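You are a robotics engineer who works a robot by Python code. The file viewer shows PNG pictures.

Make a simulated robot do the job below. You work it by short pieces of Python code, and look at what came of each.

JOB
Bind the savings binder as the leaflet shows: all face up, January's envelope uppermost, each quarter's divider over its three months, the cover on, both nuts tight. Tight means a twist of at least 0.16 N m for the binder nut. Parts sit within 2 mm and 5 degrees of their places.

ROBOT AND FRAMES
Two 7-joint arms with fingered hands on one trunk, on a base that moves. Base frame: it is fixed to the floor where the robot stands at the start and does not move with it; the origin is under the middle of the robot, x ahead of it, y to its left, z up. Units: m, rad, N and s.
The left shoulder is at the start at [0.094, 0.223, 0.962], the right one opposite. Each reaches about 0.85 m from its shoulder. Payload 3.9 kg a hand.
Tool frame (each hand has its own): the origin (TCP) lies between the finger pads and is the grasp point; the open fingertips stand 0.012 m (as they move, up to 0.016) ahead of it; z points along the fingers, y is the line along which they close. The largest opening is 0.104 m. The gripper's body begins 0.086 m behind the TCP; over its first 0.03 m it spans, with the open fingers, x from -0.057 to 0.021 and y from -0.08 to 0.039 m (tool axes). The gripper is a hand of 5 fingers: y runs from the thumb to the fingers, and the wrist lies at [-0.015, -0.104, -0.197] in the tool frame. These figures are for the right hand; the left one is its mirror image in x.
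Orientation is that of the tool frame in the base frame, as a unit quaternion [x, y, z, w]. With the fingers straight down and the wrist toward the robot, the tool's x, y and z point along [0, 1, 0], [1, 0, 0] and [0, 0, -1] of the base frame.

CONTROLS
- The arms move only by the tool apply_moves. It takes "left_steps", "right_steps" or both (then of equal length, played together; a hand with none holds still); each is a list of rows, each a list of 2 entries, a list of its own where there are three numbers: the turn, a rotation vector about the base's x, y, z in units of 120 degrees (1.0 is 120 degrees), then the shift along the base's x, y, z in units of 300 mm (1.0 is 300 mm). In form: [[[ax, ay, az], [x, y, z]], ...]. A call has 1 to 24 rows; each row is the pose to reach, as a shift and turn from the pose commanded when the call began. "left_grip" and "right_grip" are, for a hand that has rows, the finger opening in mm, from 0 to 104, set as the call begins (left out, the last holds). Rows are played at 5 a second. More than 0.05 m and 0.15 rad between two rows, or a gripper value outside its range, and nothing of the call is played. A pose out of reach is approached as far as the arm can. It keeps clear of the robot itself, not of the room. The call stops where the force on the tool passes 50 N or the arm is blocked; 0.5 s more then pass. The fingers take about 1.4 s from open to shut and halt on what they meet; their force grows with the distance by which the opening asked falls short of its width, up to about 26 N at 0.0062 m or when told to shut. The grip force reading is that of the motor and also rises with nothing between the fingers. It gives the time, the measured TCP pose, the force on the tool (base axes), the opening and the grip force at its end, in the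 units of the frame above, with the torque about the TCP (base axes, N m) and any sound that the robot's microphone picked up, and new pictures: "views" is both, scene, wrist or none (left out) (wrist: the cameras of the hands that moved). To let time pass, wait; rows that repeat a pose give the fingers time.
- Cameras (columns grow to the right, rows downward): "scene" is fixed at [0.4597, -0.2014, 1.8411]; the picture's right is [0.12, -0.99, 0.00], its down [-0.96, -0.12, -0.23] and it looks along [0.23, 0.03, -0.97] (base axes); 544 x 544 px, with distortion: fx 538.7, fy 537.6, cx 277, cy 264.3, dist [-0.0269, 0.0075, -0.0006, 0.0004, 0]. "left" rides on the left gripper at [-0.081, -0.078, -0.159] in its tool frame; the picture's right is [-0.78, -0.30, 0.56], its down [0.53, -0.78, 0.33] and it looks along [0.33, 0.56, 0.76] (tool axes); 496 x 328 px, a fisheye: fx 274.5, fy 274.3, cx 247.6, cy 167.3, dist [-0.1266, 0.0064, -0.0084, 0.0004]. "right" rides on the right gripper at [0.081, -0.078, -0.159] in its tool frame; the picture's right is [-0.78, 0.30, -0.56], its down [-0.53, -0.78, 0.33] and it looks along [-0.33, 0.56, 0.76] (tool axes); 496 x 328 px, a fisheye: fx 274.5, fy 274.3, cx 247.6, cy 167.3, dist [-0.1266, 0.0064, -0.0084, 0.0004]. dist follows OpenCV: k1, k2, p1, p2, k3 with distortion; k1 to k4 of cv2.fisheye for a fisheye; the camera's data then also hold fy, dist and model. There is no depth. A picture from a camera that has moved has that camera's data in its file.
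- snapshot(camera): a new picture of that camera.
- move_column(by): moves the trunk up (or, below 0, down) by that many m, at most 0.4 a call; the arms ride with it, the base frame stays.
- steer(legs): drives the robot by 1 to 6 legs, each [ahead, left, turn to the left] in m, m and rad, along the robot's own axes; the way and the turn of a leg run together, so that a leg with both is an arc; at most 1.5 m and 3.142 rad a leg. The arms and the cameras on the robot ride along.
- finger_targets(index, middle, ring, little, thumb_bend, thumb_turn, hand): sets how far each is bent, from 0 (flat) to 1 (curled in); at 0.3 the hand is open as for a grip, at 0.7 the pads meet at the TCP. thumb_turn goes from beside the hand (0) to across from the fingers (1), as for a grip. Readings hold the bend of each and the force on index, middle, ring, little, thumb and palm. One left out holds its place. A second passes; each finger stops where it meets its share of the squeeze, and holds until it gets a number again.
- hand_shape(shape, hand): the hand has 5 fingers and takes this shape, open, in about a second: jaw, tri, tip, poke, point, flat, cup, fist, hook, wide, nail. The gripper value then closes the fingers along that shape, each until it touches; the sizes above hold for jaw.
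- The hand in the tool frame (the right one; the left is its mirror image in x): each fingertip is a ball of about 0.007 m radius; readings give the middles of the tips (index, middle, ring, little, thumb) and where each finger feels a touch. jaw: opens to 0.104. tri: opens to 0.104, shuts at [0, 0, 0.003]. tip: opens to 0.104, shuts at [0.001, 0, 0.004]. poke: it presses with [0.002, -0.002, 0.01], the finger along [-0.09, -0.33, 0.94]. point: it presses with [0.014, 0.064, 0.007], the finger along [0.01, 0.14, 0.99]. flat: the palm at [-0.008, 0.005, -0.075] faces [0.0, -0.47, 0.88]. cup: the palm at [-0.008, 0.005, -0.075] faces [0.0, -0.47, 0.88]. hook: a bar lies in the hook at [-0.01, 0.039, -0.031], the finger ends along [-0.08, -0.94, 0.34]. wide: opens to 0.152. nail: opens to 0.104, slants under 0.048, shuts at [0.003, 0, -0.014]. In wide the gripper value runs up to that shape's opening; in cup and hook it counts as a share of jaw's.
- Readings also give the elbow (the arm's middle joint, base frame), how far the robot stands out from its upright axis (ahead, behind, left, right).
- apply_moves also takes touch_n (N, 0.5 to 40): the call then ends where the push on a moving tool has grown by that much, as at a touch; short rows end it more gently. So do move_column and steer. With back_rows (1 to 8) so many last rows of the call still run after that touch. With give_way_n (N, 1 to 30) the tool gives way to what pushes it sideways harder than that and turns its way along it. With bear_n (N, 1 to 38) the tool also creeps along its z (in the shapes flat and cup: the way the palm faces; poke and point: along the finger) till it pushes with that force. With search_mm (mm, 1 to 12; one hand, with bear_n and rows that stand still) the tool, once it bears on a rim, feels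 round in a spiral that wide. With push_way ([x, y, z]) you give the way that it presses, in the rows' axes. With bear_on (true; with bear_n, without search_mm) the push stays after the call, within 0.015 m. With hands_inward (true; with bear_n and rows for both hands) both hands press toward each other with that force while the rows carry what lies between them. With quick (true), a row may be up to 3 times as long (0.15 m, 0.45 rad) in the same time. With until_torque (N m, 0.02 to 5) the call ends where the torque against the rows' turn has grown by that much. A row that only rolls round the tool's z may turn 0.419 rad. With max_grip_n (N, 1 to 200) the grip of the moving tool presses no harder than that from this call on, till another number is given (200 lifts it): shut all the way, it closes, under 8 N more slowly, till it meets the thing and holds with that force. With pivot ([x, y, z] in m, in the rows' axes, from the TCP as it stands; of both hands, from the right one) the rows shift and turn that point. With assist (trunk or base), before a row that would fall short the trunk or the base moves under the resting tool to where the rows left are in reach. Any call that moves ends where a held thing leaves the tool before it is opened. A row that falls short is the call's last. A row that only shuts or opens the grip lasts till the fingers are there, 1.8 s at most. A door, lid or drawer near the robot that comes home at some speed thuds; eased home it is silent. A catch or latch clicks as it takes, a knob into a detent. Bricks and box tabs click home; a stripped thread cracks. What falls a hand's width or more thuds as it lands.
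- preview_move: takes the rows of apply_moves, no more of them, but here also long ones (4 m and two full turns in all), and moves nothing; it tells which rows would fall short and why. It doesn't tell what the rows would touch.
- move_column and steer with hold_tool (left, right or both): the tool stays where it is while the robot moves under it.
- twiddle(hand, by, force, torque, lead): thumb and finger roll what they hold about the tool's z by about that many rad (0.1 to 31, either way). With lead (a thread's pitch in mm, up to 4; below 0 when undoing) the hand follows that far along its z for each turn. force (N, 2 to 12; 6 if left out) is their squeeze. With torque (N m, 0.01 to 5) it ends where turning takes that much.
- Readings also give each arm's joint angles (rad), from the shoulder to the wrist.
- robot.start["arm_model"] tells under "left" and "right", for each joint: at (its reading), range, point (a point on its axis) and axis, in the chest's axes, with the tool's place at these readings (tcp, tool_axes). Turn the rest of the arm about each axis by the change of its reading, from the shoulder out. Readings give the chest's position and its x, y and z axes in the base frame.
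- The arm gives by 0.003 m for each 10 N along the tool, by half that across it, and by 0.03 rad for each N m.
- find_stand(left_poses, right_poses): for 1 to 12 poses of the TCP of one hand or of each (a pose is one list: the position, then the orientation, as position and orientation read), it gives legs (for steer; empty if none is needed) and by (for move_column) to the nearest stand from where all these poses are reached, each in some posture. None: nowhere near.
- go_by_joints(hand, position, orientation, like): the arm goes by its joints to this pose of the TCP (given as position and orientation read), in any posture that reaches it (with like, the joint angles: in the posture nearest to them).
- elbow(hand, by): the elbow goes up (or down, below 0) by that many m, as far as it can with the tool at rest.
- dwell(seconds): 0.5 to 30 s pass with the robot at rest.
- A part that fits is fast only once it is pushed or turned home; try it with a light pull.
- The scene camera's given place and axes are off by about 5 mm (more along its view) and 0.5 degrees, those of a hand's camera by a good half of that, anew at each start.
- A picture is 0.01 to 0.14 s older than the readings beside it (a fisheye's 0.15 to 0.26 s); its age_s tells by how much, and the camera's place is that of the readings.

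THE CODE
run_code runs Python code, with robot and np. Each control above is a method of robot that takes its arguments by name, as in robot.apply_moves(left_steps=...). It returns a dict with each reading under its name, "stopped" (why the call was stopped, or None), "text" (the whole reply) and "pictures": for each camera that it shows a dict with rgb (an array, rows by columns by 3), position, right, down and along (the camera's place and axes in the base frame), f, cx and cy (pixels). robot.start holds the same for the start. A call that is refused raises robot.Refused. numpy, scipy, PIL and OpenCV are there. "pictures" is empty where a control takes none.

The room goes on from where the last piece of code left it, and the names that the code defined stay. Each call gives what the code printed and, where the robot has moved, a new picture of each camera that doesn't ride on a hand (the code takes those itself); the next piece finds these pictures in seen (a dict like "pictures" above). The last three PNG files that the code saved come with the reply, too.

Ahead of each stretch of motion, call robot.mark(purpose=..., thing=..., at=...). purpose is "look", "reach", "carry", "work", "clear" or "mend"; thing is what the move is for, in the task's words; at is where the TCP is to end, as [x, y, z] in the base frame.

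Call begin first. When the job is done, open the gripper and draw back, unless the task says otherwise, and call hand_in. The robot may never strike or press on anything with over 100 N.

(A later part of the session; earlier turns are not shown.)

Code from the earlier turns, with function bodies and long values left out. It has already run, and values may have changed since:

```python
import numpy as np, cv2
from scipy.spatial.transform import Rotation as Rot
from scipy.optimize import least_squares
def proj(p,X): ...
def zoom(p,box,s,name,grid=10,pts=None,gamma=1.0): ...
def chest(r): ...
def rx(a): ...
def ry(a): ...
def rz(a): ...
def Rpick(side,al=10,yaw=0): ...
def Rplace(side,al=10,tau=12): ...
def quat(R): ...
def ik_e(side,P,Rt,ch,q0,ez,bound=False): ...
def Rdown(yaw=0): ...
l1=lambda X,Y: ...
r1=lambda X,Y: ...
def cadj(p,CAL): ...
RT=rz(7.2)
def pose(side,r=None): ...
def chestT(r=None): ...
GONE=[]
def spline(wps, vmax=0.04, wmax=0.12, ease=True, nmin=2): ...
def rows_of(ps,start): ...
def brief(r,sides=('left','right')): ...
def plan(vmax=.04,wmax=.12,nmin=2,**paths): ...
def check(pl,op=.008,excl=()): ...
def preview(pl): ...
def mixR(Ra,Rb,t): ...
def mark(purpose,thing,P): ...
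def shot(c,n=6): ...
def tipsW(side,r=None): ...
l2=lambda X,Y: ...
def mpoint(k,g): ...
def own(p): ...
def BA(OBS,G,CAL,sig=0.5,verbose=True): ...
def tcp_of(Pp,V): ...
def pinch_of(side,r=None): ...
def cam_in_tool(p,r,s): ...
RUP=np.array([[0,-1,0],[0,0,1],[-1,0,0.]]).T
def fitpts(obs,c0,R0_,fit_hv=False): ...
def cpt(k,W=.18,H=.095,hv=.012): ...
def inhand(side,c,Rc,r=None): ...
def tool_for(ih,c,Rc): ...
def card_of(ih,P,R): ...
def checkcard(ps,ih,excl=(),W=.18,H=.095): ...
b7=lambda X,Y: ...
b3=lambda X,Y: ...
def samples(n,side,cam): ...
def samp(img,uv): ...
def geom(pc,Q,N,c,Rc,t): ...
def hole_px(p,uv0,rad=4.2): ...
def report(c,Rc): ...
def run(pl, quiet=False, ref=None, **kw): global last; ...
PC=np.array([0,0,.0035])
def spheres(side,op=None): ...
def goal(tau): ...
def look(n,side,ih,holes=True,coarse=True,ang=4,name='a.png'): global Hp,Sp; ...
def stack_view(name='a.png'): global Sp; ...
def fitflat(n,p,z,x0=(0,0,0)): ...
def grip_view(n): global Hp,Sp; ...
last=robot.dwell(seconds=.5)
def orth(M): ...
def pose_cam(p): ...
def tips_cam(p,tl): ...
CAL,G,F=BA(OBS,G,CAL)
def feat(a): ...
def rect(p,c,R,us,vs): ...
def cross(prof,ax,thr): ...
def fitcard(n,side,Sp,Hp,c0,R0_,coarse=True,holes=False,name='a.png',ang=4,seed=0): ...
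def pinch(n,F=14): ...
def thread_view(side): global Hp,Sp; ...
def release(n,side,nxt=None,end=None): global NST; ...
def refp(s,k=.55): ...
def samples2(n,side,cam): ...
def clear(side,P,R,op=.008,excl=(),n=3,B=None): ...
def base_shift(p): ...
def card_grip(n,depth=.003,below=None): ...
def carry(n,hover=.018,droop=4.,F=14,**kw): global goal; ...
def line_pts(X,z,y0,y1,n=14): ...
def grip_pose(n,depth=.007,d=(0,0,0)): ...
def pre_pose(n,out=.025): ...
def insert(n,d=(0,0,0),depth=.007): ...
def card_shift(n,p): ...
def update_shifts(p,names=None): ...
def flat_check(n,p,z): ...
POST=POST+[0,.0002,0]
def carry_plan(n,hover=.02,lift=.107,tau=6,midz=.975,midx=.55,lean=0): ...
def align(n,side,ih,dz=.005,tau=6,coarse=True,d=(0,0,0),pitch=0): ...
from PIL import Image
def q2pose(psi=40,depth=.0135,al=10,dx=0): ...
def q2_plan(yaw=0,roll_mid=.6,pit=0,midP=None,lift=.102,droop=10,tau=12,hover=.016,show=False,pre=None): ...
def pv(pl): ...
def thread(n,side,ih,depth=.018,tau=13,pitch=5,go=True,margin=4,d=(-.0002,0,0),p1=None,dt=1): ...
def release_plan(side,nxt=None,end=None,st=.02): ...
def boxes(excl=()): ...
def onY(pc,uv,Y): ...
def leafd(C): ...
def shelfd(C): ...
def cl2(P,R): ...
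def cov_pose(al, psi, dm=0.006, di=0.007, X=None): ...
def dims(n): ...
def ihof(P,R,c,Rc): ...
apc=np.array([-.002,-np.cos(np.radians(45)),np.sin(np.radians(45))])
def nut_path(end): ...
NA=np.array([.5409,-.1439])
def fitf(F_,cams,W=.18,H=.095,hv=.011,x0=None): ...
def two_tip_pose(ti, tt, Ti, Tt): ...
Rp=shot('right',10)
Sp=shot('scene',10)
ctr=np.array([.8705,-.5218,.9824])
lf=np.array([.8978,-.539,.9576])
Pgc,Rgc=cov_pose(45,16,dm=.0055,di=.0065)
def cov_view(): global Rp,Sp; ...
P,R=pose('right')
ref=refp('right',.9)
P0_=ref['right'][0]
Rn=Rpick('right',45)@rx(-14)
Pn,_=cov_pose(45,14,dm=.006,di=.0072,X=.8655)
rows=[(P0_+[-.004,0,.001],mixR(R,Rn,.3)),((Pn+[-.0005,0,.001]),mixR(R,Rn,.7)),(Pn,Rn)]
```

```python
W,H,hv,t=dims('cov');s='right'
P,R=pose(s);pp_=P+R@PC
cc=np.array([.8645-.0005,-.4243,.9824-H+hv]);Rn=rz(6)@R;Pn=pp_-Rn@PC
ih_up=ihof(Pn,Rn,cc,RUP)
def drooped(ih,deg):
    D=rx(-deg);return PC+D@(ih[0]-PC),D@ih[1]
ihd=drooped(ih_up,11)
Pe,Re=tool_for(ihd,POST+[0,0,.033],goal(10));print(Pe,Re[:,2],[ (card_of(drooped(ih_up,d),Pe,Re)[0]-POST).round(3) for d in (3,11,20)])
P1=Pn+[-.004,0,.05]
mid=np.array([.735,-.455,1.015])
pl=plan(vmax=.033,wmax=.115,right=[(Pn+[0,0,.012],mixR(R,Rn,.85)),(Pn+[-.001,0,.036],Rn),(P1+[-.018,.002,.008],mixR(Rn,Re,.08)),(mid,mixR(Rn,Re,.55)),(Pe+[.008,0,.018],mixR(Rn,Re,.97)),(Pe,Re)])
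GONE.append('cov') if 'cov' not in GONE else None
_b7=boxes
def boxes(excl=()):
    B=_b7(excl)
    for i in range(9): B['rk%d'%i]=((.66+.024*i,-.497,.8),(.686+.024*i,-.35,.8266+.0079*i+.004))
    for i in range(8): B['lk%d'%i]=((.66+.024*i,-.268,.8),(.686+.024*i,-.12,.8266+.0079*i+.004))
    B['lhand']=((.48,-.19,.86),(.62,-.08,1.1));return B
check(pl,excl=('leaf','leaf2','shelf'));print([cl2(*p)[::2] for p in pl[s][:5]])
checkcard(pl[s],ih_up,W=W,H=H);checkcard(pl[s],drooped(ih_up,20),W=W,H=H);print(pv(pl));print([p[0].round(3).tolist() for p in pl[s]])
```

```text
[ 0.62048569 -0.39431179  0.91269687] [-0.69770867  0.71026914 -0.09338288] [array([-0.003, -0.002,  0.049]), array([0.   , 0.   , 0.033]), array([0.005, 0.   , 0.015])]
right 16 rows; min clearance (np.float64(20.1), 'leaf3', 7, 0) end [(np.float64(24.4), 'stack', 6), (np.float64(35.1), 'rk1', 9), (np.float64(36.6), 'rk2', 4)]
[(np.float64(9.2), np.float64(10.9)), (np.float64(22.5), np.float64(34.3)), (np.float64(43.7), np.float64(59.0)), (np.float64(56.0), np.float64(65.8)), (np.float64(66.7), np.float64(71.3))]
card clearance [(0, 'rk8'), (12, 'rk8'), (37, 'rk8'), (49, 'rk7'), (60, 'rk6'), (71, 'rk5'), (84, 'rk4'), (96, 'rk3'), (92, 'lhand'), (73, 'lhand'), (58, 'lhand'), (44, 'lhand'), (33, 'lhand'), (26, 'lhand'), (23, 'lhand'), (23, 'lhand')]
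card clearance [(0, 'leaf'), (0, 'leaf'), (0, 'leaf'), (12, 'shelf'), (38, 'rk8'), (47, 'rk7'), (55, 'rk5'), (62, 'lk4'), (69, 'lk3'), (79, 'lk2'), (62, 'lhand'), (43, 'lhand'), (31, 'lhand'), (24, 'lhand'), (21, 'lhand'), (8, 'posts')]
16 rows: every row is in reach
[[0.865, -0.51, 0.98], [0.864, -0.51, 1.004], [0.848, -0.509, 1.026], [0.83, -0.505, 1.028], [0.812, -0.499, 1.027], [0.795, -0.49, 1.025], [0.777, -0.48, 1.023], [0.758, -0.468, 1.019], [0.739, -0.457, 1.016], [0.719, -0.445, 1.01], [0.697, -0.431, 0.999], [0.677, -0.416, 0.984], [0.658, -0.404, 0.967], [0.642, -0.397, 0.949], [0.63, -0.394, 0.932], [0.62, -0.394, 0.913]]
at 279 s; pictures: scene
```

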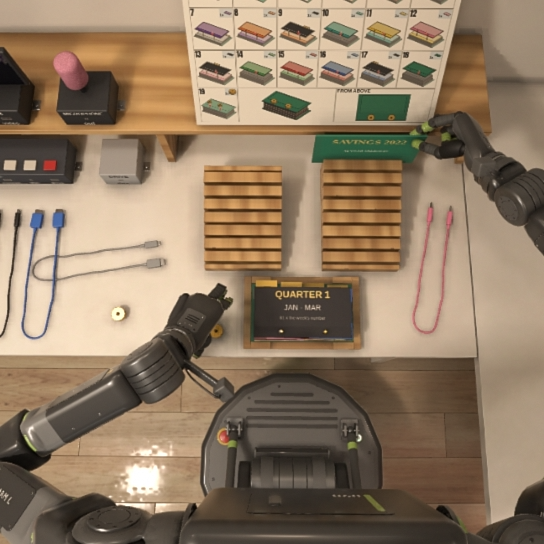

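```python
pl[s]=[(Pn+[0,0,.003],mixR(R,Rn,.6)),(Pn+[0,0,.013],Rn),(Pn+[0,0,.028],Rn),(Pn+[-.004,0,.045],Rn)]+pl[s][2:]
print(pv(pl))
mark('carry','cover',Pe-[0,0,.035])
r=run(pl,max_grip_n=17);print(r['right_fingertips'][:2])
Sp=shot('scene');Rp=shot('right');Lp=shot('left')
c,Rc=card_of(ihd,*pose(s));Q=np.array([c+Rc@cpt(k,W,H,hv) for k in ('tl','tr','bl','br','hl','hr')])@RT.T
i1=zoom(Sp,(238,262,378,357),5.5,None,pts=proj(cadj(Sp,CAL),Q));i2=zoom(Rp,(120,170,330,328),3.6,None,pts=proj(cadj(Rp,CAL),Q),gamma=.8);i3=zoom(Lp,(230,0,440,160),3.6,None,pts=proj(cadj(Lp,CAL),Q),gamma=.7)
im=Image.new('RGB',(1530,1150));im.paste(i1,(0,0));im.paste(i2,(772,0));im.paste(i3,(0,570));im.save('a.png')
```

```text
18 rows: every row is in reach
t 282.9 stopped: None []
  right P [ 0.6218 -0.3942  0.9129] F [ 0.5 -0.5 -1. ] M [-0.06 -0.    0.01] open 0.0002 grip 17.1 ff [8.3, 8.1, 0.0, 0.1, 16.0, 0.0] q [ 1.29  0.68 -1.64  1.34  2.27 -1.31  1.13] elb [ 0.492 -0.722  1.123]
   vs target mm [1.3 0.1 0.2] vs tracked [0.4 0.4 0.8] [-0.13  0.03 -0.14]
[[0.0097, 0.004, 0.0047], [-0.0077, 0.0046, 0.0025]]
at 283 s; pictures: scene, a.png
```

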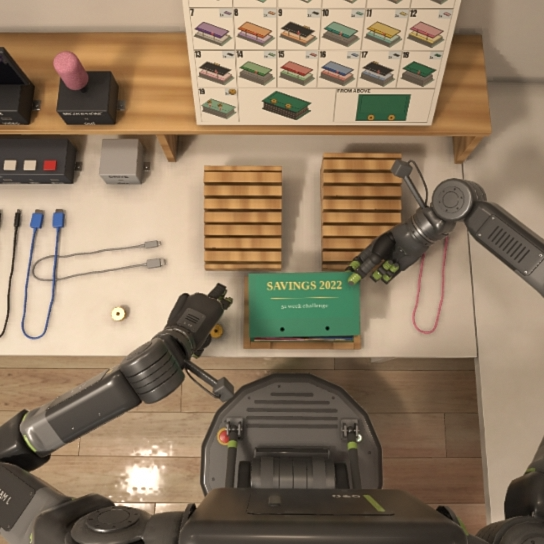

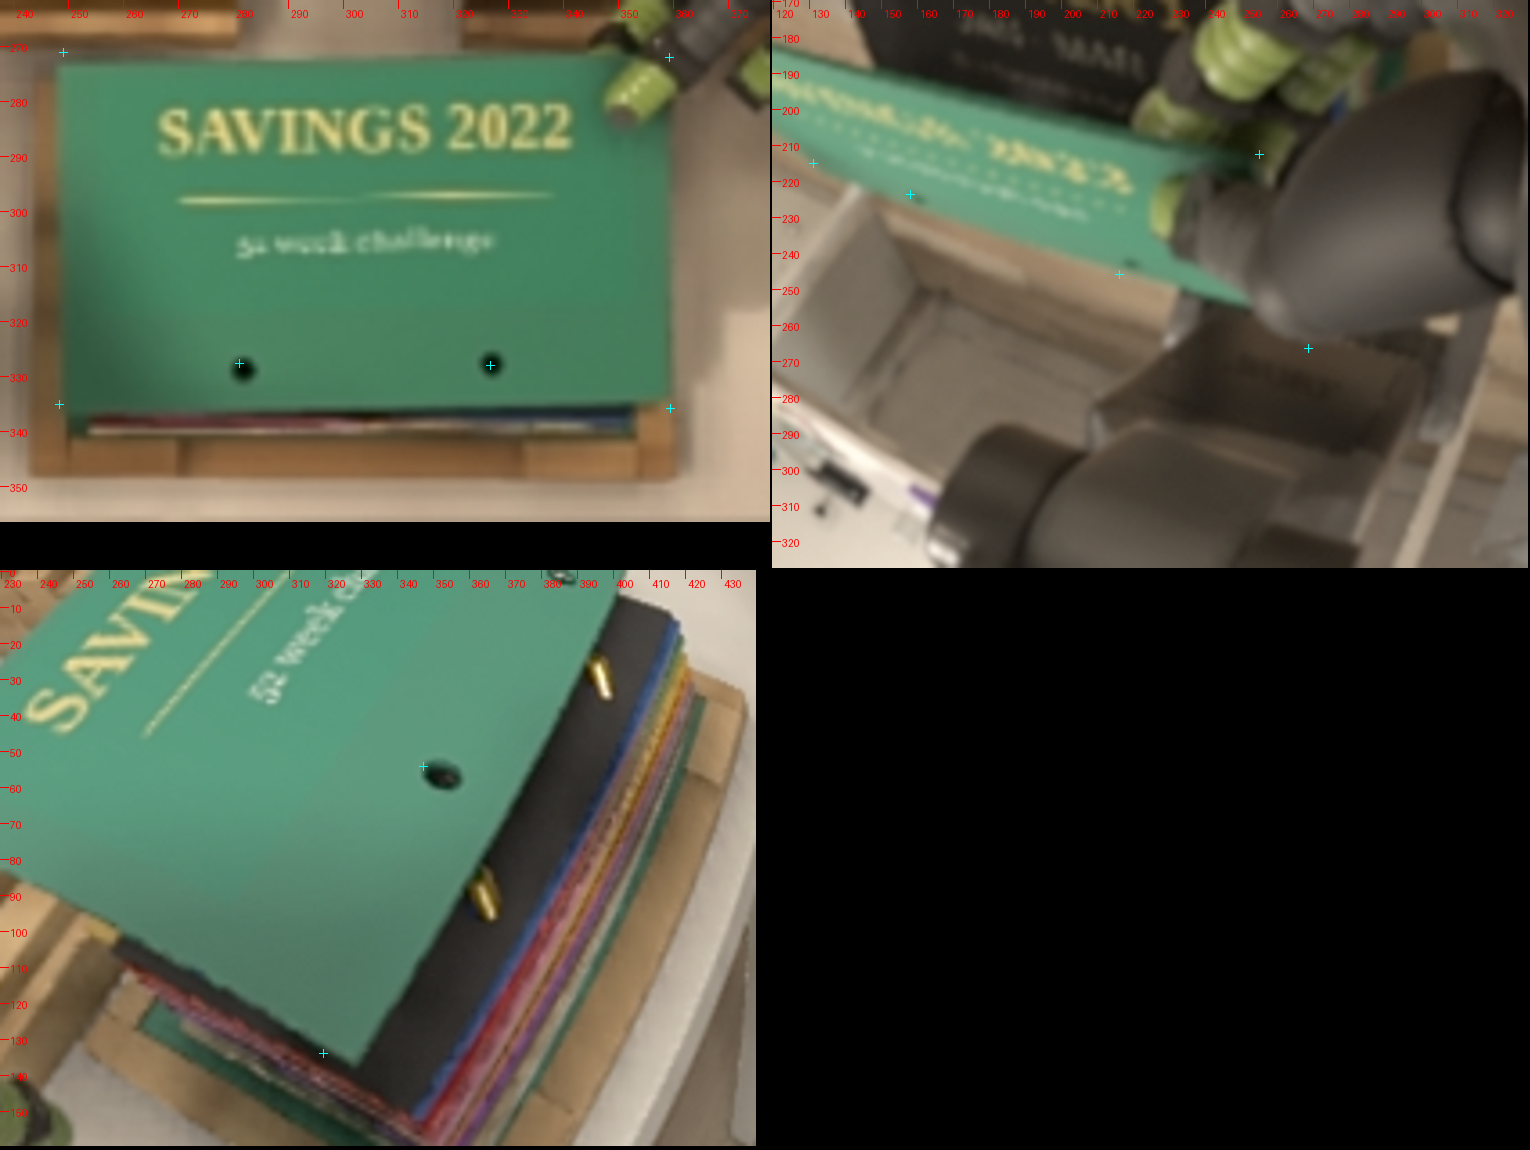

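```python
def dark_c(p,uv,rad=5):
    g=p['rgb'].astype(float)[...,1];u,v=int(round(uv[0])),int(round(uv[1]))
    if v-rad<0 or u-rad<0: return None
    a=g[v-rad:v+rad+1,u-rad:u+rad+1];bg=np.median(np.r_[a[0],a[-1],a[:,0],a[:,-1]]);w=np.clip(bg-a-.15*(bg-a.min()),0,.6*(bg-a.min()));Y_,X_=np.mgrid[-rad:rad+1,-rad:rad+1]
    return np.array([u+(w*X_).sum()/w.sum(),v+(w*Y_).sum()/w.sum()])
def edge_obs(p,c,Rc,edges,rg=4,W=.195,H=.1125,hv=.0145):
    pc=cadj(p,CAL);img=p['rgb'].astype(float);Q=[];N=[]
    for e,(a,b) in edges.items():
        for x in np.linspace(a,b,12):
            Q.append({'t':(x,H-hv,0),'b':(x,-hv,0),'l':(-W/2,x,0),'r':(W/2,x,0)}[e]);N.append({'t':(0,1,0),'b':(0,-1,0),'l':(-1,0,0),'r':(1,0,0)}[e])
    Q=np.array(Q,float);N=np.array(N,float);uv,nn,tg,_=geom(pc,Q,N,c,Rc,.003*np.ones(len(Q)));s=np.arange(-rg,rg+2,.1)
    pr=np.mean([samp(img,uv[:,None]+s[None,:,None]*nn[:,None]+k*tg[:,None]) for k in(-1,0,1)],0)
    d=np.linalg.norm(pr-pr[:,:6].mean(1,keepdims=True),axis=2);off=[];ok=[]
    for di in d:
        thr=max(12,.25*di[:-20].max());j=int(np.argmax(di>thr))
        if di[j]<=thr or j>len(s)-20: off.append(0);ok.append(False);continue
        h=di[j:j+15].max()/2;j2=int(np.argmax(di>=h));off.append(s[j2]);ok.append(h>9)
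    ok=np.array(ok)&(uv[:,0]>4)&(uv[:,0]<img.shape[1]-5)&(uv[:,1]>4)&(uv[:,1]<img.shape[0]-5)
    return pc,Q[ok],N[ok],(uv+np.array(off)[:,None]*nn)[ok],nn[ok]
HVC=.0145;HC=.1125
def fit_cov(c0,R0_,pts=None,free=False,rgs=(5,3,2.5),name='a.png'):
    global HVC,HC
    tl=np.array(last['right_fingertips']);Pc_,Rc_=pose_cam(Rp);mid=Pc_+Rc_@((tl[0]+tl[1])/4+tl[4]/2)
    x=np.zeros(8);un=lambda x:(c0+x[:3],Rot.from_rotvec(x[3:6]).as_matrix()@R0_)
    for it,rg in enumerate(rgs):
        c,R=un(x);hv,H=HVC+x[6],HC+x[7]
        E=[] if (pts and it==0) else [(edge_obs(p,c,R,ed,rg*k,H=H,hv=hv),w) for p,ed,w,k in ((Sp,{'t':(-.09,.06),'b':(-.09,.09),'l':(-.008,.09),'r':(-.008,.06)},1/.3,1),(Lp,{'b':(-.092,.02),'l':(-.008,.09)},1/.6,1.6),(Rp,{'t':(-.08,.055),'b':(-.08,.04)},1/1.2,1.3))]
        def f(x):
            c,R=un(x);hv,H=HVC+x[6],HC+x[7];e=[]
            for (pc,Q,N,m,nn),w in E:
                if len(Q)==0: continue
                Q=Q.copy();Q[N[:,1]==1,1]=H-hv;Q[N[:,1]==-1,1]=-hv
                d=w*((geom(pc,Q,N,c,R,.003*np.ones(len(Q)))[0]-m)*nn).sum(1);e+=list(np.sign(d)*np.sqrt(np.log1p(d*d))*.6)
            for p,k,uv,w in (pts or []):
                if it==0 or k[0]=='h': e+=list(w*(proj(cadj(p,CAL),((c+R@cpt(k,.195,H,hv)-R[:,2]*(.001 if k[0]=='h' else 0))@RT.T)[None])[0]-uv))
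            e.append(((R.T@(mid-c))[2]+.0015)/.0012)
            return np.r_[e,x[6:]/(.002 if free else 1e-6),x[:3]/.02,x[3:6]/.2]
        x=least_squares(f,x,x_scale=[.001]*3+[.01]*3+[.001]*2).x
    c,R=un(x);HVC+=x[6];HC+=x[7];print('hv,H',round(HVC,4),round(HC,4),'pinch',((R.T@(mid-c))*1000).round(1),'edge med',[round(float(np.median(np.abs(((geom(pc,Q,N,c,R,.003*np.ones(len(Q)))[0]-m)*nn).sum(1)))),2) if len(Q) else None for (pc,Q,N,m,nn),w in E]);report(c,R)
    Q=np.array([c+R@cpt(k,.195,HC,HVC) for k in ('tl','tr','bl','br','hl','hr')])@RT.T
    i1=zoom(Sp,(238,266,370,350),5.5,None,pts=proj(cadj(Sp,CAL),Q));i3=zoom(Lp,(300,0,430,160),4.5,None,pts=proj(cadj(Lp,CAL),Q),gamma=.7);i2=zoom(Sp,(270,322,336,339),11,None,grid=2,gamma=.8)
    im=Image.new('RGB',(1320,720));im.paste(i1,(0,0));im.paste(i3,(730,0));im.paste(i2,(0,480));im.save(name)
    return c,R
pts=[(Sp,'hl',dark_c(Sp,(281.7,328.8)),5),(Sp,'hr',dark_c(Sp,(326.8,327.8)),5),(Sp,'tl',(248,273.7),2),(Sp,'bl',(249,337.2),2),(Sp,'br',(359.4,334.7),2),(Lp,'bl',(328.3,137.5),1),(Lp,'hl',dark_c(Lp,(352,56.7),8),2),(Rp,'hl',(160.5,225.3),.7),(Rp,'hr',(219.5,242.8),.7)]
print([p[2] for p in pts])
c,Rc=fit_cov(c,Rc,pts,free=True);ih=inhand('right',c,Rc)
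print('rot vs upright grip',np.degrees(Rot.from_matrix(ih[1]@ih_up[1].T).as_rotvec()).round(1))
```

```text
[array([281.80560617, 328.90539594]), array([326.94310999, 327.81289507]), (248, 273.7), (249, 337.2), (359.4, 334.7), (328.3, 137.5), array([352.38543045,  56.87494585]), (160.5, 225.3), (219.5, 242.8)]
hv,H 0.0136 0.1129 pinch [83.1 85.3 -2.6] edge med [0.18, 0.18, 0.37]
holes - post tips (mm): L [-0.7 -1.1 30.5] R [ 2.  -1.  27.8] rot vs flat [  2.3 -17.8   1.7]
rot vs upright grip [-14.5  -1.4  -7.6]
at 283 s; pictures: a.png
```

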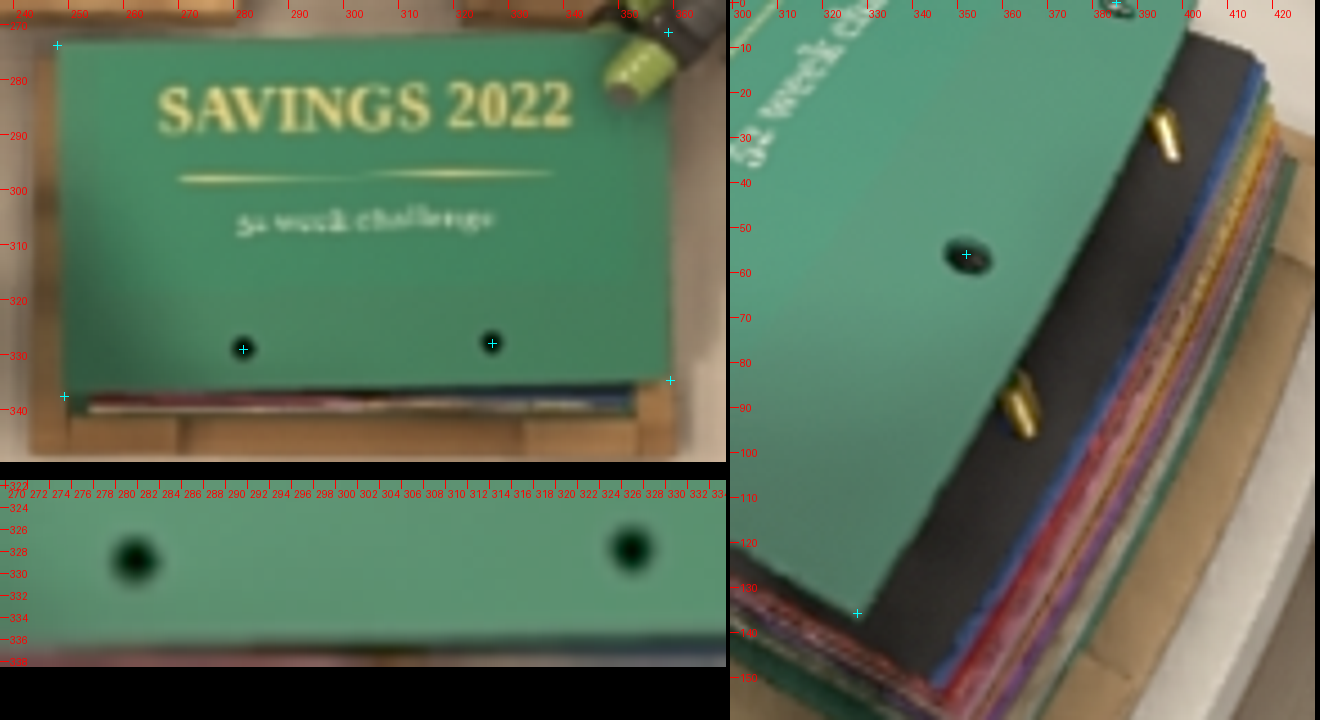

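```python
for tau,p_,dz in ((12,2,.008),(13,2,.008),(12,3,.008),(12,3,-.004),(14,3,-.004),(16,3,-.004),(14,2,-.005),(10,3,-.004),(16,2,-.005)):
    Pq,Rq=tool_for(ih,POST+[0,0,dz],rx(-p_)@goal(tau));cq_,Rc_=card_of(ih,Pq,Rq)
    S_=spheres('right');C=S_[:,:3]@Rq.T+Pq
    print(tau,p_,dz,clear('right',Pq,Rq,n=3),'DIP',C[6].round(4),'tip',(Pq+Rq@np.array(last['right_fingertips'][1])).round(4),'corner',round((cq_+Rc_@[-.09,-.011,-.003])[2],4))
```

```text
12 2 0.008 [(np.float64(3.3), 'stack', 6), (np.float64(13.5), 'rk1', 4), (np.float64(17.0), 'rk0', 8)] DIP [ 0.621  -0.4064  0.8622] tip [ 0.6131 -0.3985  0.8838] corner 0.8656
13 2 0.008 [(np.float64(4.5), 'stack', 6), (np.float64(16.1), 'rk1', 4), (np.float64(18.9), 'rk0', 8)] DIP [ 0.6212 -0.4063  0.8637] tip [ 0.613  -0.3984  0.8852] corner 0.8655
12 3 0.008 [(np.float64(4.8), 'stack', 6), (np.float64(15.9), 'rk1', 4), (np.float64(19.2), 'rk0', 8)] DIP [ 0.621  -0.4066  0.8639] tip [ 0.6131 -0.3983  0.8854] corner 0.8641
12 3 -0.004 [(np.float64(-0.8), 'stack', 6), (np.float64(4.0), 'rk1', 4), (np.float64(7.7), 'rk0', 8)] DIP [ 0.621  -0.4066  0.8519] tip [ 0.6131 -0.3983  0.8734] corner 0.8521
14 3 -0.004 [(np.float64(-0.7), 'stack', 6), (np.float64(9.1), 'rk1', 4), (np.float64(11.4), 'rk0', 8)] DIP [ 0.6215 -0.4064  0.8549] tip [ 0.6128 -0.3981  0.8761] corner 0.8517
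16 3 -0.004 [(np.float64(0.5), 'stack', 6), (np.float64(14.2), 'rk1', 4), (np.float64(15.4), 'rk0', 8)] DIP [ 0.6219 -0.4063  0.8579] tip [ 0.6124 -0.398   0.8788] corner 0.8514
14 2 -0.005 [(np.float64(-1.1), 'stack', 6), (np.float64(5.7), 'rk1', 4), (np.float64(8.3), 'rk0', 8)] DIP [ 0.6215 -0.4063  0.8522] tip [ 0.6128 -0.3984  0.8735] corner 0.8523
10 3 -0.004 [(np.float64(-1.1), 'rk1', 4), (np.float64(-0.7), 'stack', 6), (np.float64(3.9), 'rk0', 9)] DIP [ 0.6204 -0.4067  0.8489] tip [ 0.6133 -0.3984  0.8706] corner 0.8524
16 2 -0.005 [(np.float64(-0.8), 'stack', 6), (np.float64(10.9), 'rk1', 4), (np.float64(12.1), 'rk0', 8)] DIP [ 0.6219 -0.4062  0.8552] tip [ 0.6124 -0.3983  0.8762] corner 0.8519
at 283 s; pictures: none, as the robot has not moved
```

```python
def cov_look(ih,rgs=(4,3,2.5)):
    global Sp,Rp,Lp
    Sp=shot('scene');Rp=shot('right');Lp=shot('left')
    c,Rc=fit_cov(*card_of(ih,*pose('right')),rgs=rgs);ih2=inhand('right',c,Rc)
    print('in-hand change mm',((ih2[0]-ih[0])*1000).round(1),'deg',np.degrees(Rot.from_matrix(ih2[1]@ih[1].T).as_rotvec()).round(1));return ih2
pl=plan(vmax=.008,wmax=.04,right=[tool_for(ih,POST+[-.0002,0,.009],rx(-2)@goal(13.5))]);check(pl)
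r=run(pl,ref=refp('right'));print(r['right_fingertips'][:2]);ih=cov_look(ih)
```

```text
right 3 rows; min clearance (np.float64(6.0), 'stack', 6, 2) end [(np.float64(6.0), 'stack', 6), (np.float64(18.4), 'rk1', 4), (np.float64(20.9), 'rk0', 8)]
t 283.9 stopped: None []
  right P [ 0.6194 -0.3945  0.8921] F [ 0.6 -0.9  0.2] M [-0.05 -0.01 -0.01] open 0.0002 grip 17.2 ff [8.5, 7.8, 0.0, 0.0, 15.8, 0.0] q [ 1.28  0.65 -1.67  1.31  2.26 -1.33  1.2 ] elb [ 0.495 -0.715  1.115]
   vs target mm [ 0.1  0.4 -0.3] vs tracked [0.1 0.4 0.4] [-0.26 -0.03 -0.05]
[[0.0097, 0.004, 0.0047], [-0.0077, 0.0046, 0.0025]]
hv,H 0.0136 0.1129 pinch [81.3 82.9 -1.8] edge med [0.26, 0.15, 0.44]
holes - post tips (mm): L [ 0.8 -0.2  6.9] R [ 0.5 -0.2  8.9] rot vs flat [ -1.4 -14.7   0. ]
in-hand change mm [ 0.3  0.7 -0.8] deg [-0.3  0.3 -1.3]
at 284 s; pictures: scene, a.png
```

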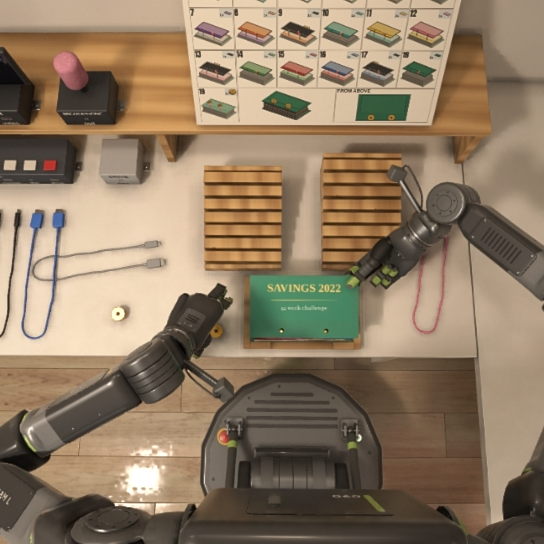

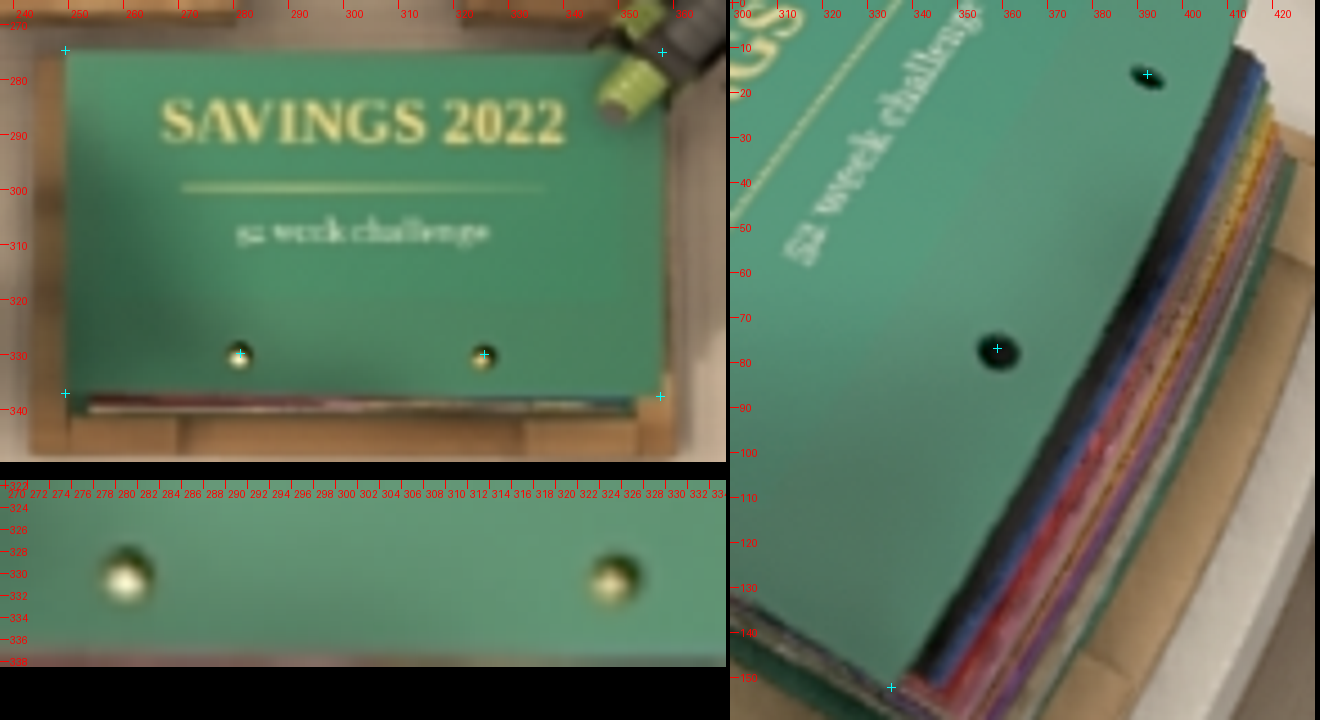

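```python
rows=[tool_for(ih,POST+[-.0002,0,dz],rx(-p_)@goal(tau)) for dz,p_,tau in ((.0065,1.4,14.6),(.0035,1.5,14.6),(.0005,1.7,14.8),(-.0022,2,15.2),(-.0045,2.3,15.6))]
print([clear('right',*p,n=2) for p in rows])
r=run({'right':rows});print(r['right_fingertips'][:2],r['right_touch']);ih2=cov_look(ih)
```

```text
[[(np.float64(3.9), 'stack', 6), (np.float64(16.6), 'rk1', 4)], [(np.float64(1.6), 'stack', 6), (np.float64(13.8), 'rk1', 4)], [(np.float64(-0.0), 'stack', 6), (np.float64(11.8), 'rk1', 4)], [(np.float64(-0.9), 'stack', 6), (np.float64(10.8), 'rk1', 4)], [(np.float64(-1.4), 'stack', 6), (np.float64(10.3), 'rk1', 4)]]
t 285.9 stopped: None []
  right P [ 0.6177 -0.3932  0.8821] F [-0.1  0.3  0.1] M [-0.03  0.01 -0.02] open 0.0002 grip 16.8 ff [9.3, 7.3, 0.0, 0.0, 16.3, 0.0] q [ 1.26  0.65 -1.67  1.3   2.24 -1.31  1.19] elb [ 0.496 -0.714  1.115]
   vs target mm [-0.9  0.5 -0.2] vs tracked [-0.8  0.9  0.2] [ 0.12  0.29 -0.23]
[[0.01, 0.0053, 0.004], [-0.009, 0.006, 0.0029]] [[0.0099, 0.0001, 0.0042], [-0.0092, 0.0012, 0.0038], None, None, [-0.0006, -0.0023, 0.0024]]
hv,H 0.0136 0.1129 pinch [81.5 84.9 -2.7] edge med [0.16, 0.51, 0.21]
holes - post tips (mm): L [-0.4  0.2 -4. ] R [-1.3  0.2 -1.9] rot vs flat [ -1.6 -14.4  -0.5]
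in-hand change mm [-0.3 -0.7 -0.7] deg [0.8 0.6 0.4]
at 286 s; pictures: scene, a.png
```

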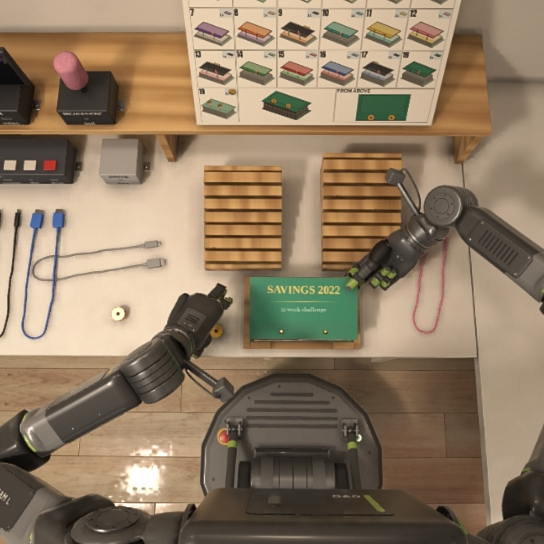

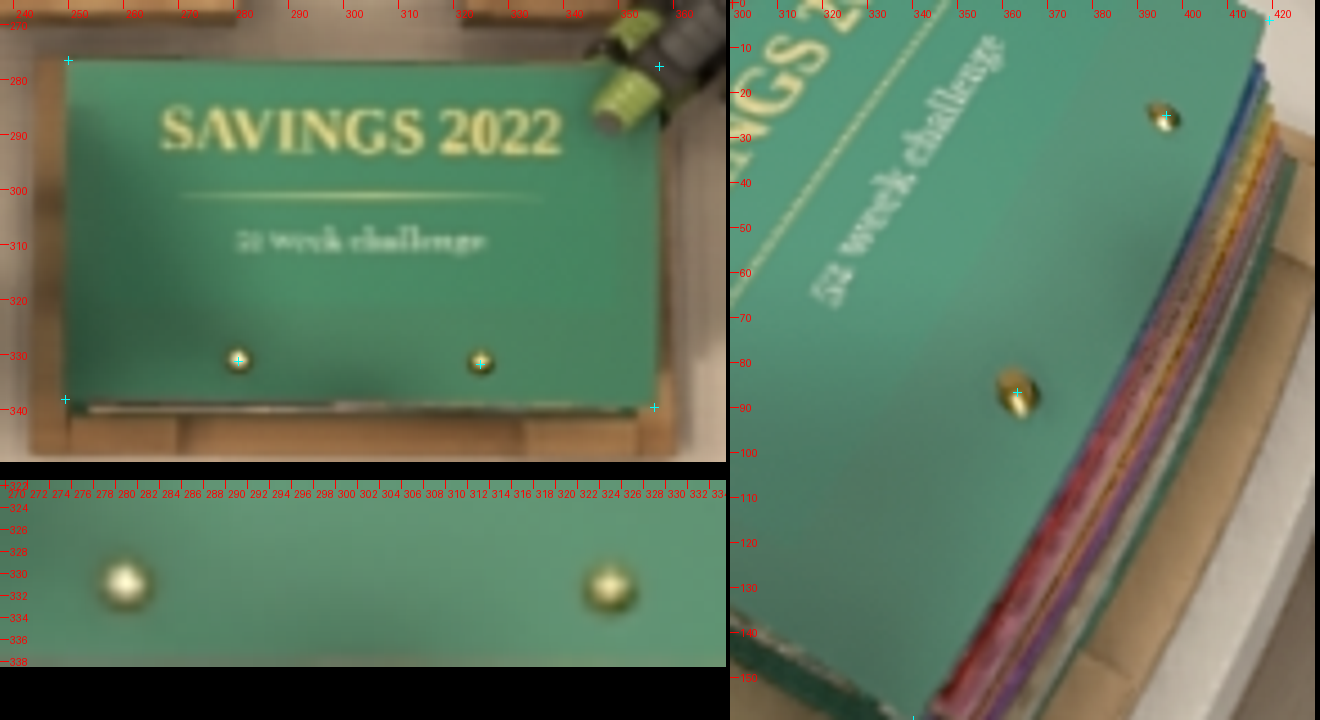

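```python
ih=ih2
P,R=pose('left');Rt=Rdown(-35);Pp=np.array([.5335,-.3085,.8705])
pl=plan(vmax=.03,wmax=.12,left=[(P+[-.002,-.02,.018],mixR(R,Rt,.1)),(np.array([.535,-.235,.905]),mixR(R,Rt,.55)),(Pp+[0,.012,.024],mixR(R,Rt,.95)),(Pp+[0,0,.011],Rt)])
t=pv(pl);print(t,[p[0].round(3).tolist() for p in pl['left']])
if 'every' in t:
    mark('work','cover',Pp)
    r=run(pl,left_grip=6)
    r=run({'left':[(Pp+[0,0,.007],Rt),(Pp+[0,0,.004],Rt),(Pp+[0,0,.002],Rt),(Pp,Rt)]},ref=refp('left'),touch_n=3)
    print((tipsW('left')@RT).round(4));brief(r,('right',))
    Lp=shot('left',6);zoom(Lp,(180,90,380,328),4,'a.png',grid=20,gamma=.7)
```

```text
7 rows: every row is in reach [[0.543, -0.157, 0.887], [0.54, -0.18, 0.896], [0.537, -0.209, 0.903], [0.535, -0.24, 0.905], [0.534, -0.27, 0.902], [0.534, -0.294, 0.895], [0.534, -0.308, 0.882]]
t 287.8 stopped: None []
  left P [ 0.53   -0.3083  0.883 ] F [-0.3  0.3  0.4] M [ 0.    0.01 -0.04] open 0.0065 grip 0.1 ff [0.1, 0.1, 0.0, 0.0, 0.0, 0.1] q [ 0.49  0.38 -1.03  2.33  0.27 -1.64  0.65] elb [0.392 0.021 0.936]
   vs target mm [-3.5  0.2  1.5] vs tracked [-1.5  1.  -0.6] [0.36 0.29 0.2 ]
t 289.1 stopped: stopped in row 4 (left hand): the force on the tool changed by as much as was asked; the commanded pose now lies on the row's line, as far along as the tool got []
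  left P [ 0.5329 -0.3088  0.877 ] F [ 1.5 -0.1  2.6] M [ 0.01 -0.03  0.03] open 0.0059 grip 0.1 ff [0.0, 1.4, 0.0, 0.1, 0.1, 0.0] q [ 0.48  0.39 -1.03  2.31  0.28 -1.6   0.64] elb [0.391 0.027 0.933]
   vs target mm [-0.6 -0.3  6.5] vs tracked [0. 0. 0.] [0. 0. 0.]
[[ 0.5358 -0.3223  0.8731]
 [ 0.5444 -0.3073  0.8731]
 [ 0.5415 -0.2844  0.9325]
 [ 0.5473 -0.2745  0.9389]
 [ 0.5241 -0.3024  0.8741]]
t 289.1 stopped: stopped in row 4 (left hand): the force on the tool changed by as much as was asked; the commanded pose now lies on the row's line, as far along as the tool got []
  right P [ 0.6175 -0.3961  0.8824] F [ 0.  -1.3 -0.9] M [-0.01 -0.04 -0.01] open 0.0002 grip 17.2 ff [8.6, 8.6, 0.0, 0.0, 15.8, 0.1] q [ 1.26  0.65 -1.67  1.3   2.24 -1.31  1.19] elb [ 0.496 -0.714  1.115]
at 289 s; pictures: scene, a.png
```

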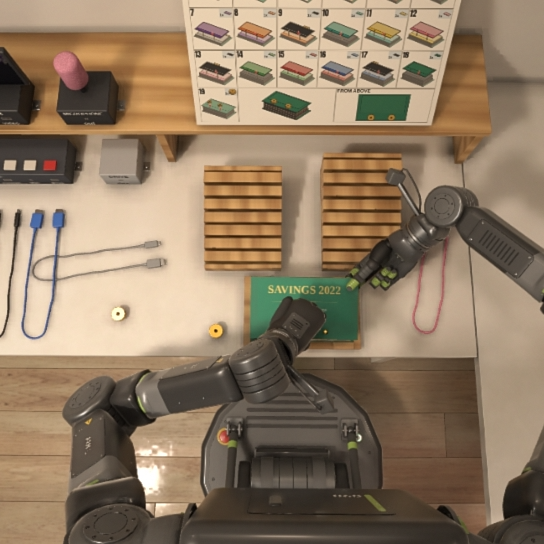

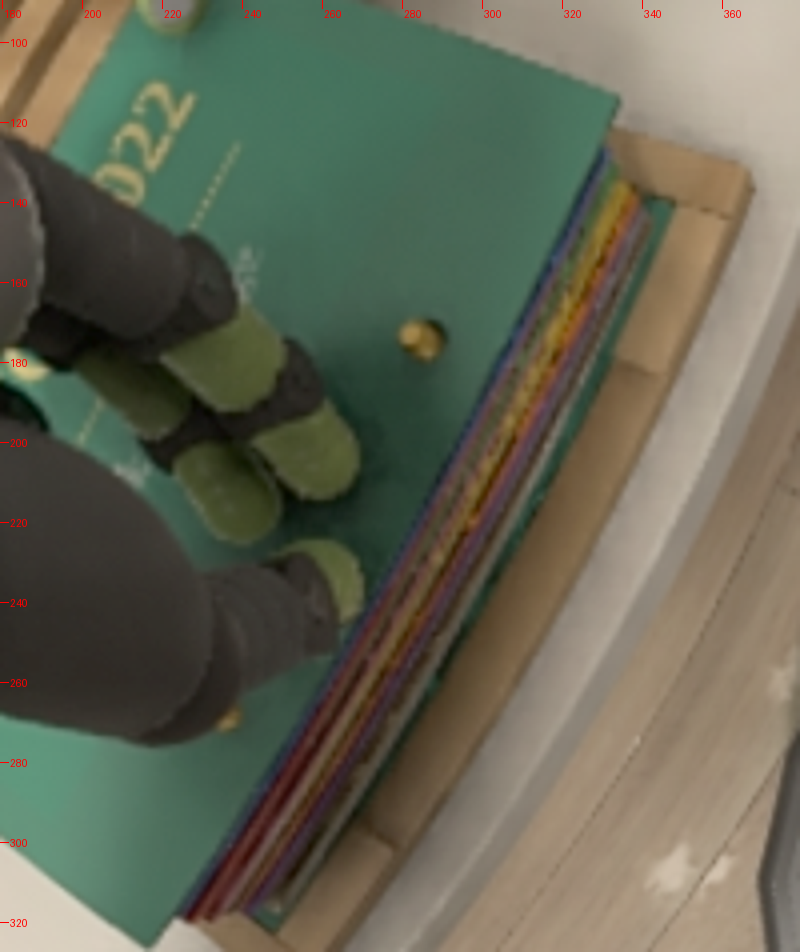

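```python
P,R=pose('right');Rt=rx(-20)@rz(-25)@R;Pt=np.array([.645,-.54,.95])
pl=plan(vmax=.028,wmax=.1,right=[(P+[.014,-.022,.002],R),(P+[.024,-.05,.02],mixR(R,Rt,.15)),(Pt,Rt)])
pl['right']=[(P+[0,-.0005,0],R),(P+[.001,-.002,0],R),(P+[.005,-.008,0],R)]+pl['right']
check(pl);t=pv(pl);print(t,[p[0].round(3).tolist() for p in pl['right']])
if 'every' in t:
    mark('clear','cover',Pt)
    r=run(pl,right_grip=8);brief(r,('left',))
    Lp=shot('left',6);zoom(Lp,(180,90,380,328),4,'a.png',grid=20,gamma=.7)
```

```text
right 10 rows; min clearance (np.float64(1.2), 'stack', 6, 0) end [(np.float64(105.0), 'rk1', 0), (np.float64(107.3), 'rk2', 0), (np.float64(108.3), 'rk0', 0)]
10 rows: every row is in reach [[0.618, -0.397, 0.882], [0.619, -0.398, 0.882], [0.623, -0.404, 0.882], [0.63, -0.414, 0.884], [0.64, -0.437, 0.896], [0.643, -0.461, 0.911], [0.644, -0.485, 0.924], [0.645, -0.507, 0.936], [0.645, -0.526, 0.944], [0.645, -0.54, 0.95]]
t 292.9 stopped: None []
  right P [ 0.6475 -0.5394  0.9487] F [0.1 0.4 0. ] M [ 0.02 -0.   -0.01] open 0.0094 grip 0.1 ff [0.0, 0.0, 0.0, 0.1, 0.0, 0.1] q [ 1.52  1.05 -1.71  1.6   2.03 -1.31  1.67] elb [ 0.414 -0.804  1.189]
   vs target mm [ 2.5  0.6 -1.3] vs tracked [ 1.5 -1.4 -0.8] [ 0.51 -0.03 -0.23]
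t 292.9 stopped: None []
  left P [ 0.5331 -0.3087  0.877 ] F [0.2 1.  0.3] M [-0.03 -0.01  0.02] open 0.0067 grip 0.1 ff [0.0, 0.0, 0.0, 0.0, 0.1, 0.1] q [ 0.48  0.4  -1.03  2.31  0.28 -1.6   0.64] elb [0.39  0.024 0.935]
at 293 s; pictures: scene, a.png
```

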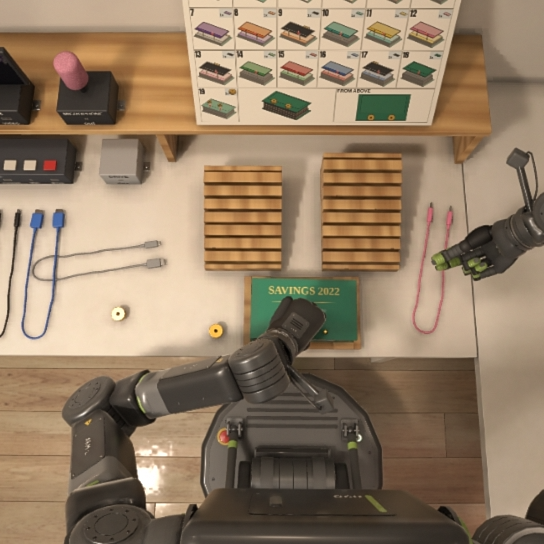

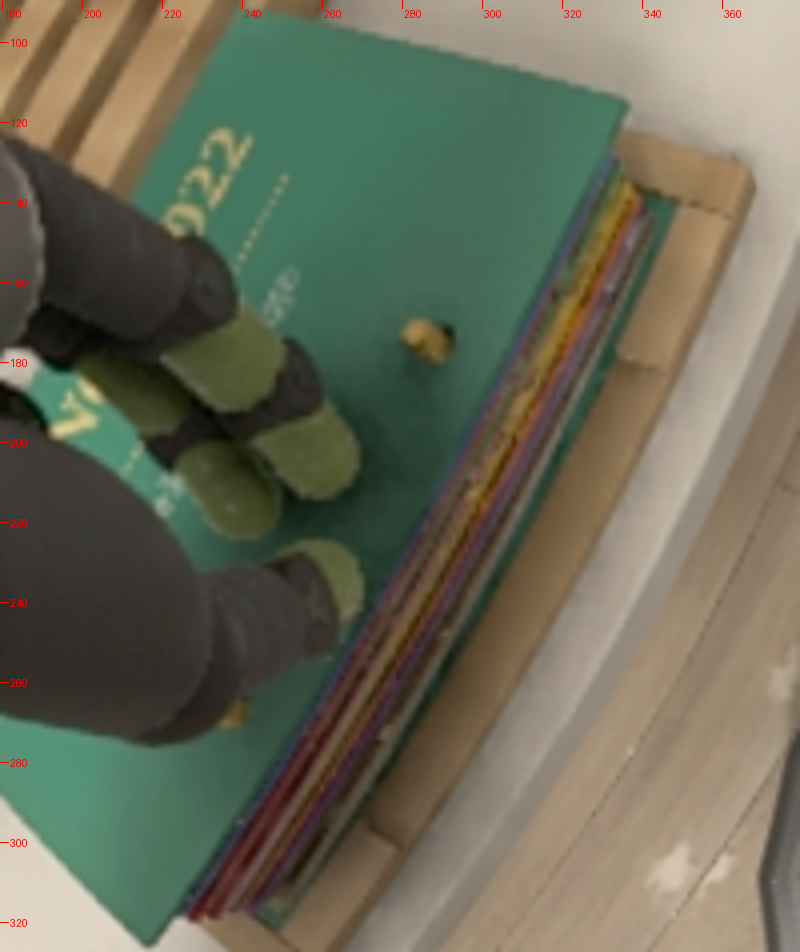

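```python
STZ=.856
P,R=pose('left');Pt,Rt=np.r_[NA,.855],Rdown(-25)
pl=plan(vmax=.03,wmax=.12,left=[(P+[0,.006,.014],R),(np.array([.538,-.235,.899]),mixR(R,Rt,.45)),(np.array([.54,-.165,.884]),mixR(R,Rt,.85)),(Pt,Rt)])
t=pv(pl);print(t,[p[0].round(3).tolist() for p in pl['left']])
if 'every' in t:
    mark('reach','binder nut',np.r_[NA,.82])
    r=run(pl,ref=refp('left'))
    r=robot.hand_shape(shape='tip',hand='left');last=r;brief(r,('left',));print(r['left_fingertips'])
    stack_view()
    Lp=shot('left',12);zoom(Lp,(200,100,400,328),4.5,'c.png',grid=20,gamma=.7,pts=proj(cadj(Lp,CAL),np.r_[tipsW('left'),(np.r_[NA,.816]@RT.T)[None]]))
```

```text
7 rows: every row is in reach [[0.533, -0.299, 0.892], [0.535, -0.274, 0.897], [0.538, -0.239, 0.899], [0.539, -0.206, 0.896], [0.54, -0.175, 0.888], [0.54, -0.155, 0.875], [0.541, -0.144, 0.855]]
t 295.5 stopped: None []
  left P [ 0.5424 -0.144   0.856 ] F [ 0.  -0.4  0.8] M [ 0.02 -0.    0.02] open 0.0067 grip 0.1 ff [0.1, 0.0, 0.0, 0.0, 0.0, 0.0] q [ 0.2   0.91 -0.68  2.42  0.44 -1.27  0.65] elb [0.296 0.167 1.   ]
   vs target mm [ 1.5 -0.1  1. ] vs tracked [ 1.2 -0.  -0.1] [-0.01  0.26  0.23]
t 296.4 stopped: None []
  left P [ 0.5419 -0.1443  0.8555] F [-0.2  0.2  0.2] M [ 0.03 -0.    0.01] open 0.0965 grip 0.0 ff [0.0, 0.0, 0.1, 0.0, 0.0, 0.0] q [ 0.2   0.91 -0.68  2.42  0.44 -1.27  0.65] elb [0.298 0.168 0.998]
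[[-0.001, 0.0568, 0.0035], [0.0092, -0.005, -0.0449], [0.0248, -0.0069, -0.0556], [0.0362, -0.0078, -0.062], [0.0, -0.0583, 0.0013]]
at 305 s; pictures: scene, a.png, c.png
```

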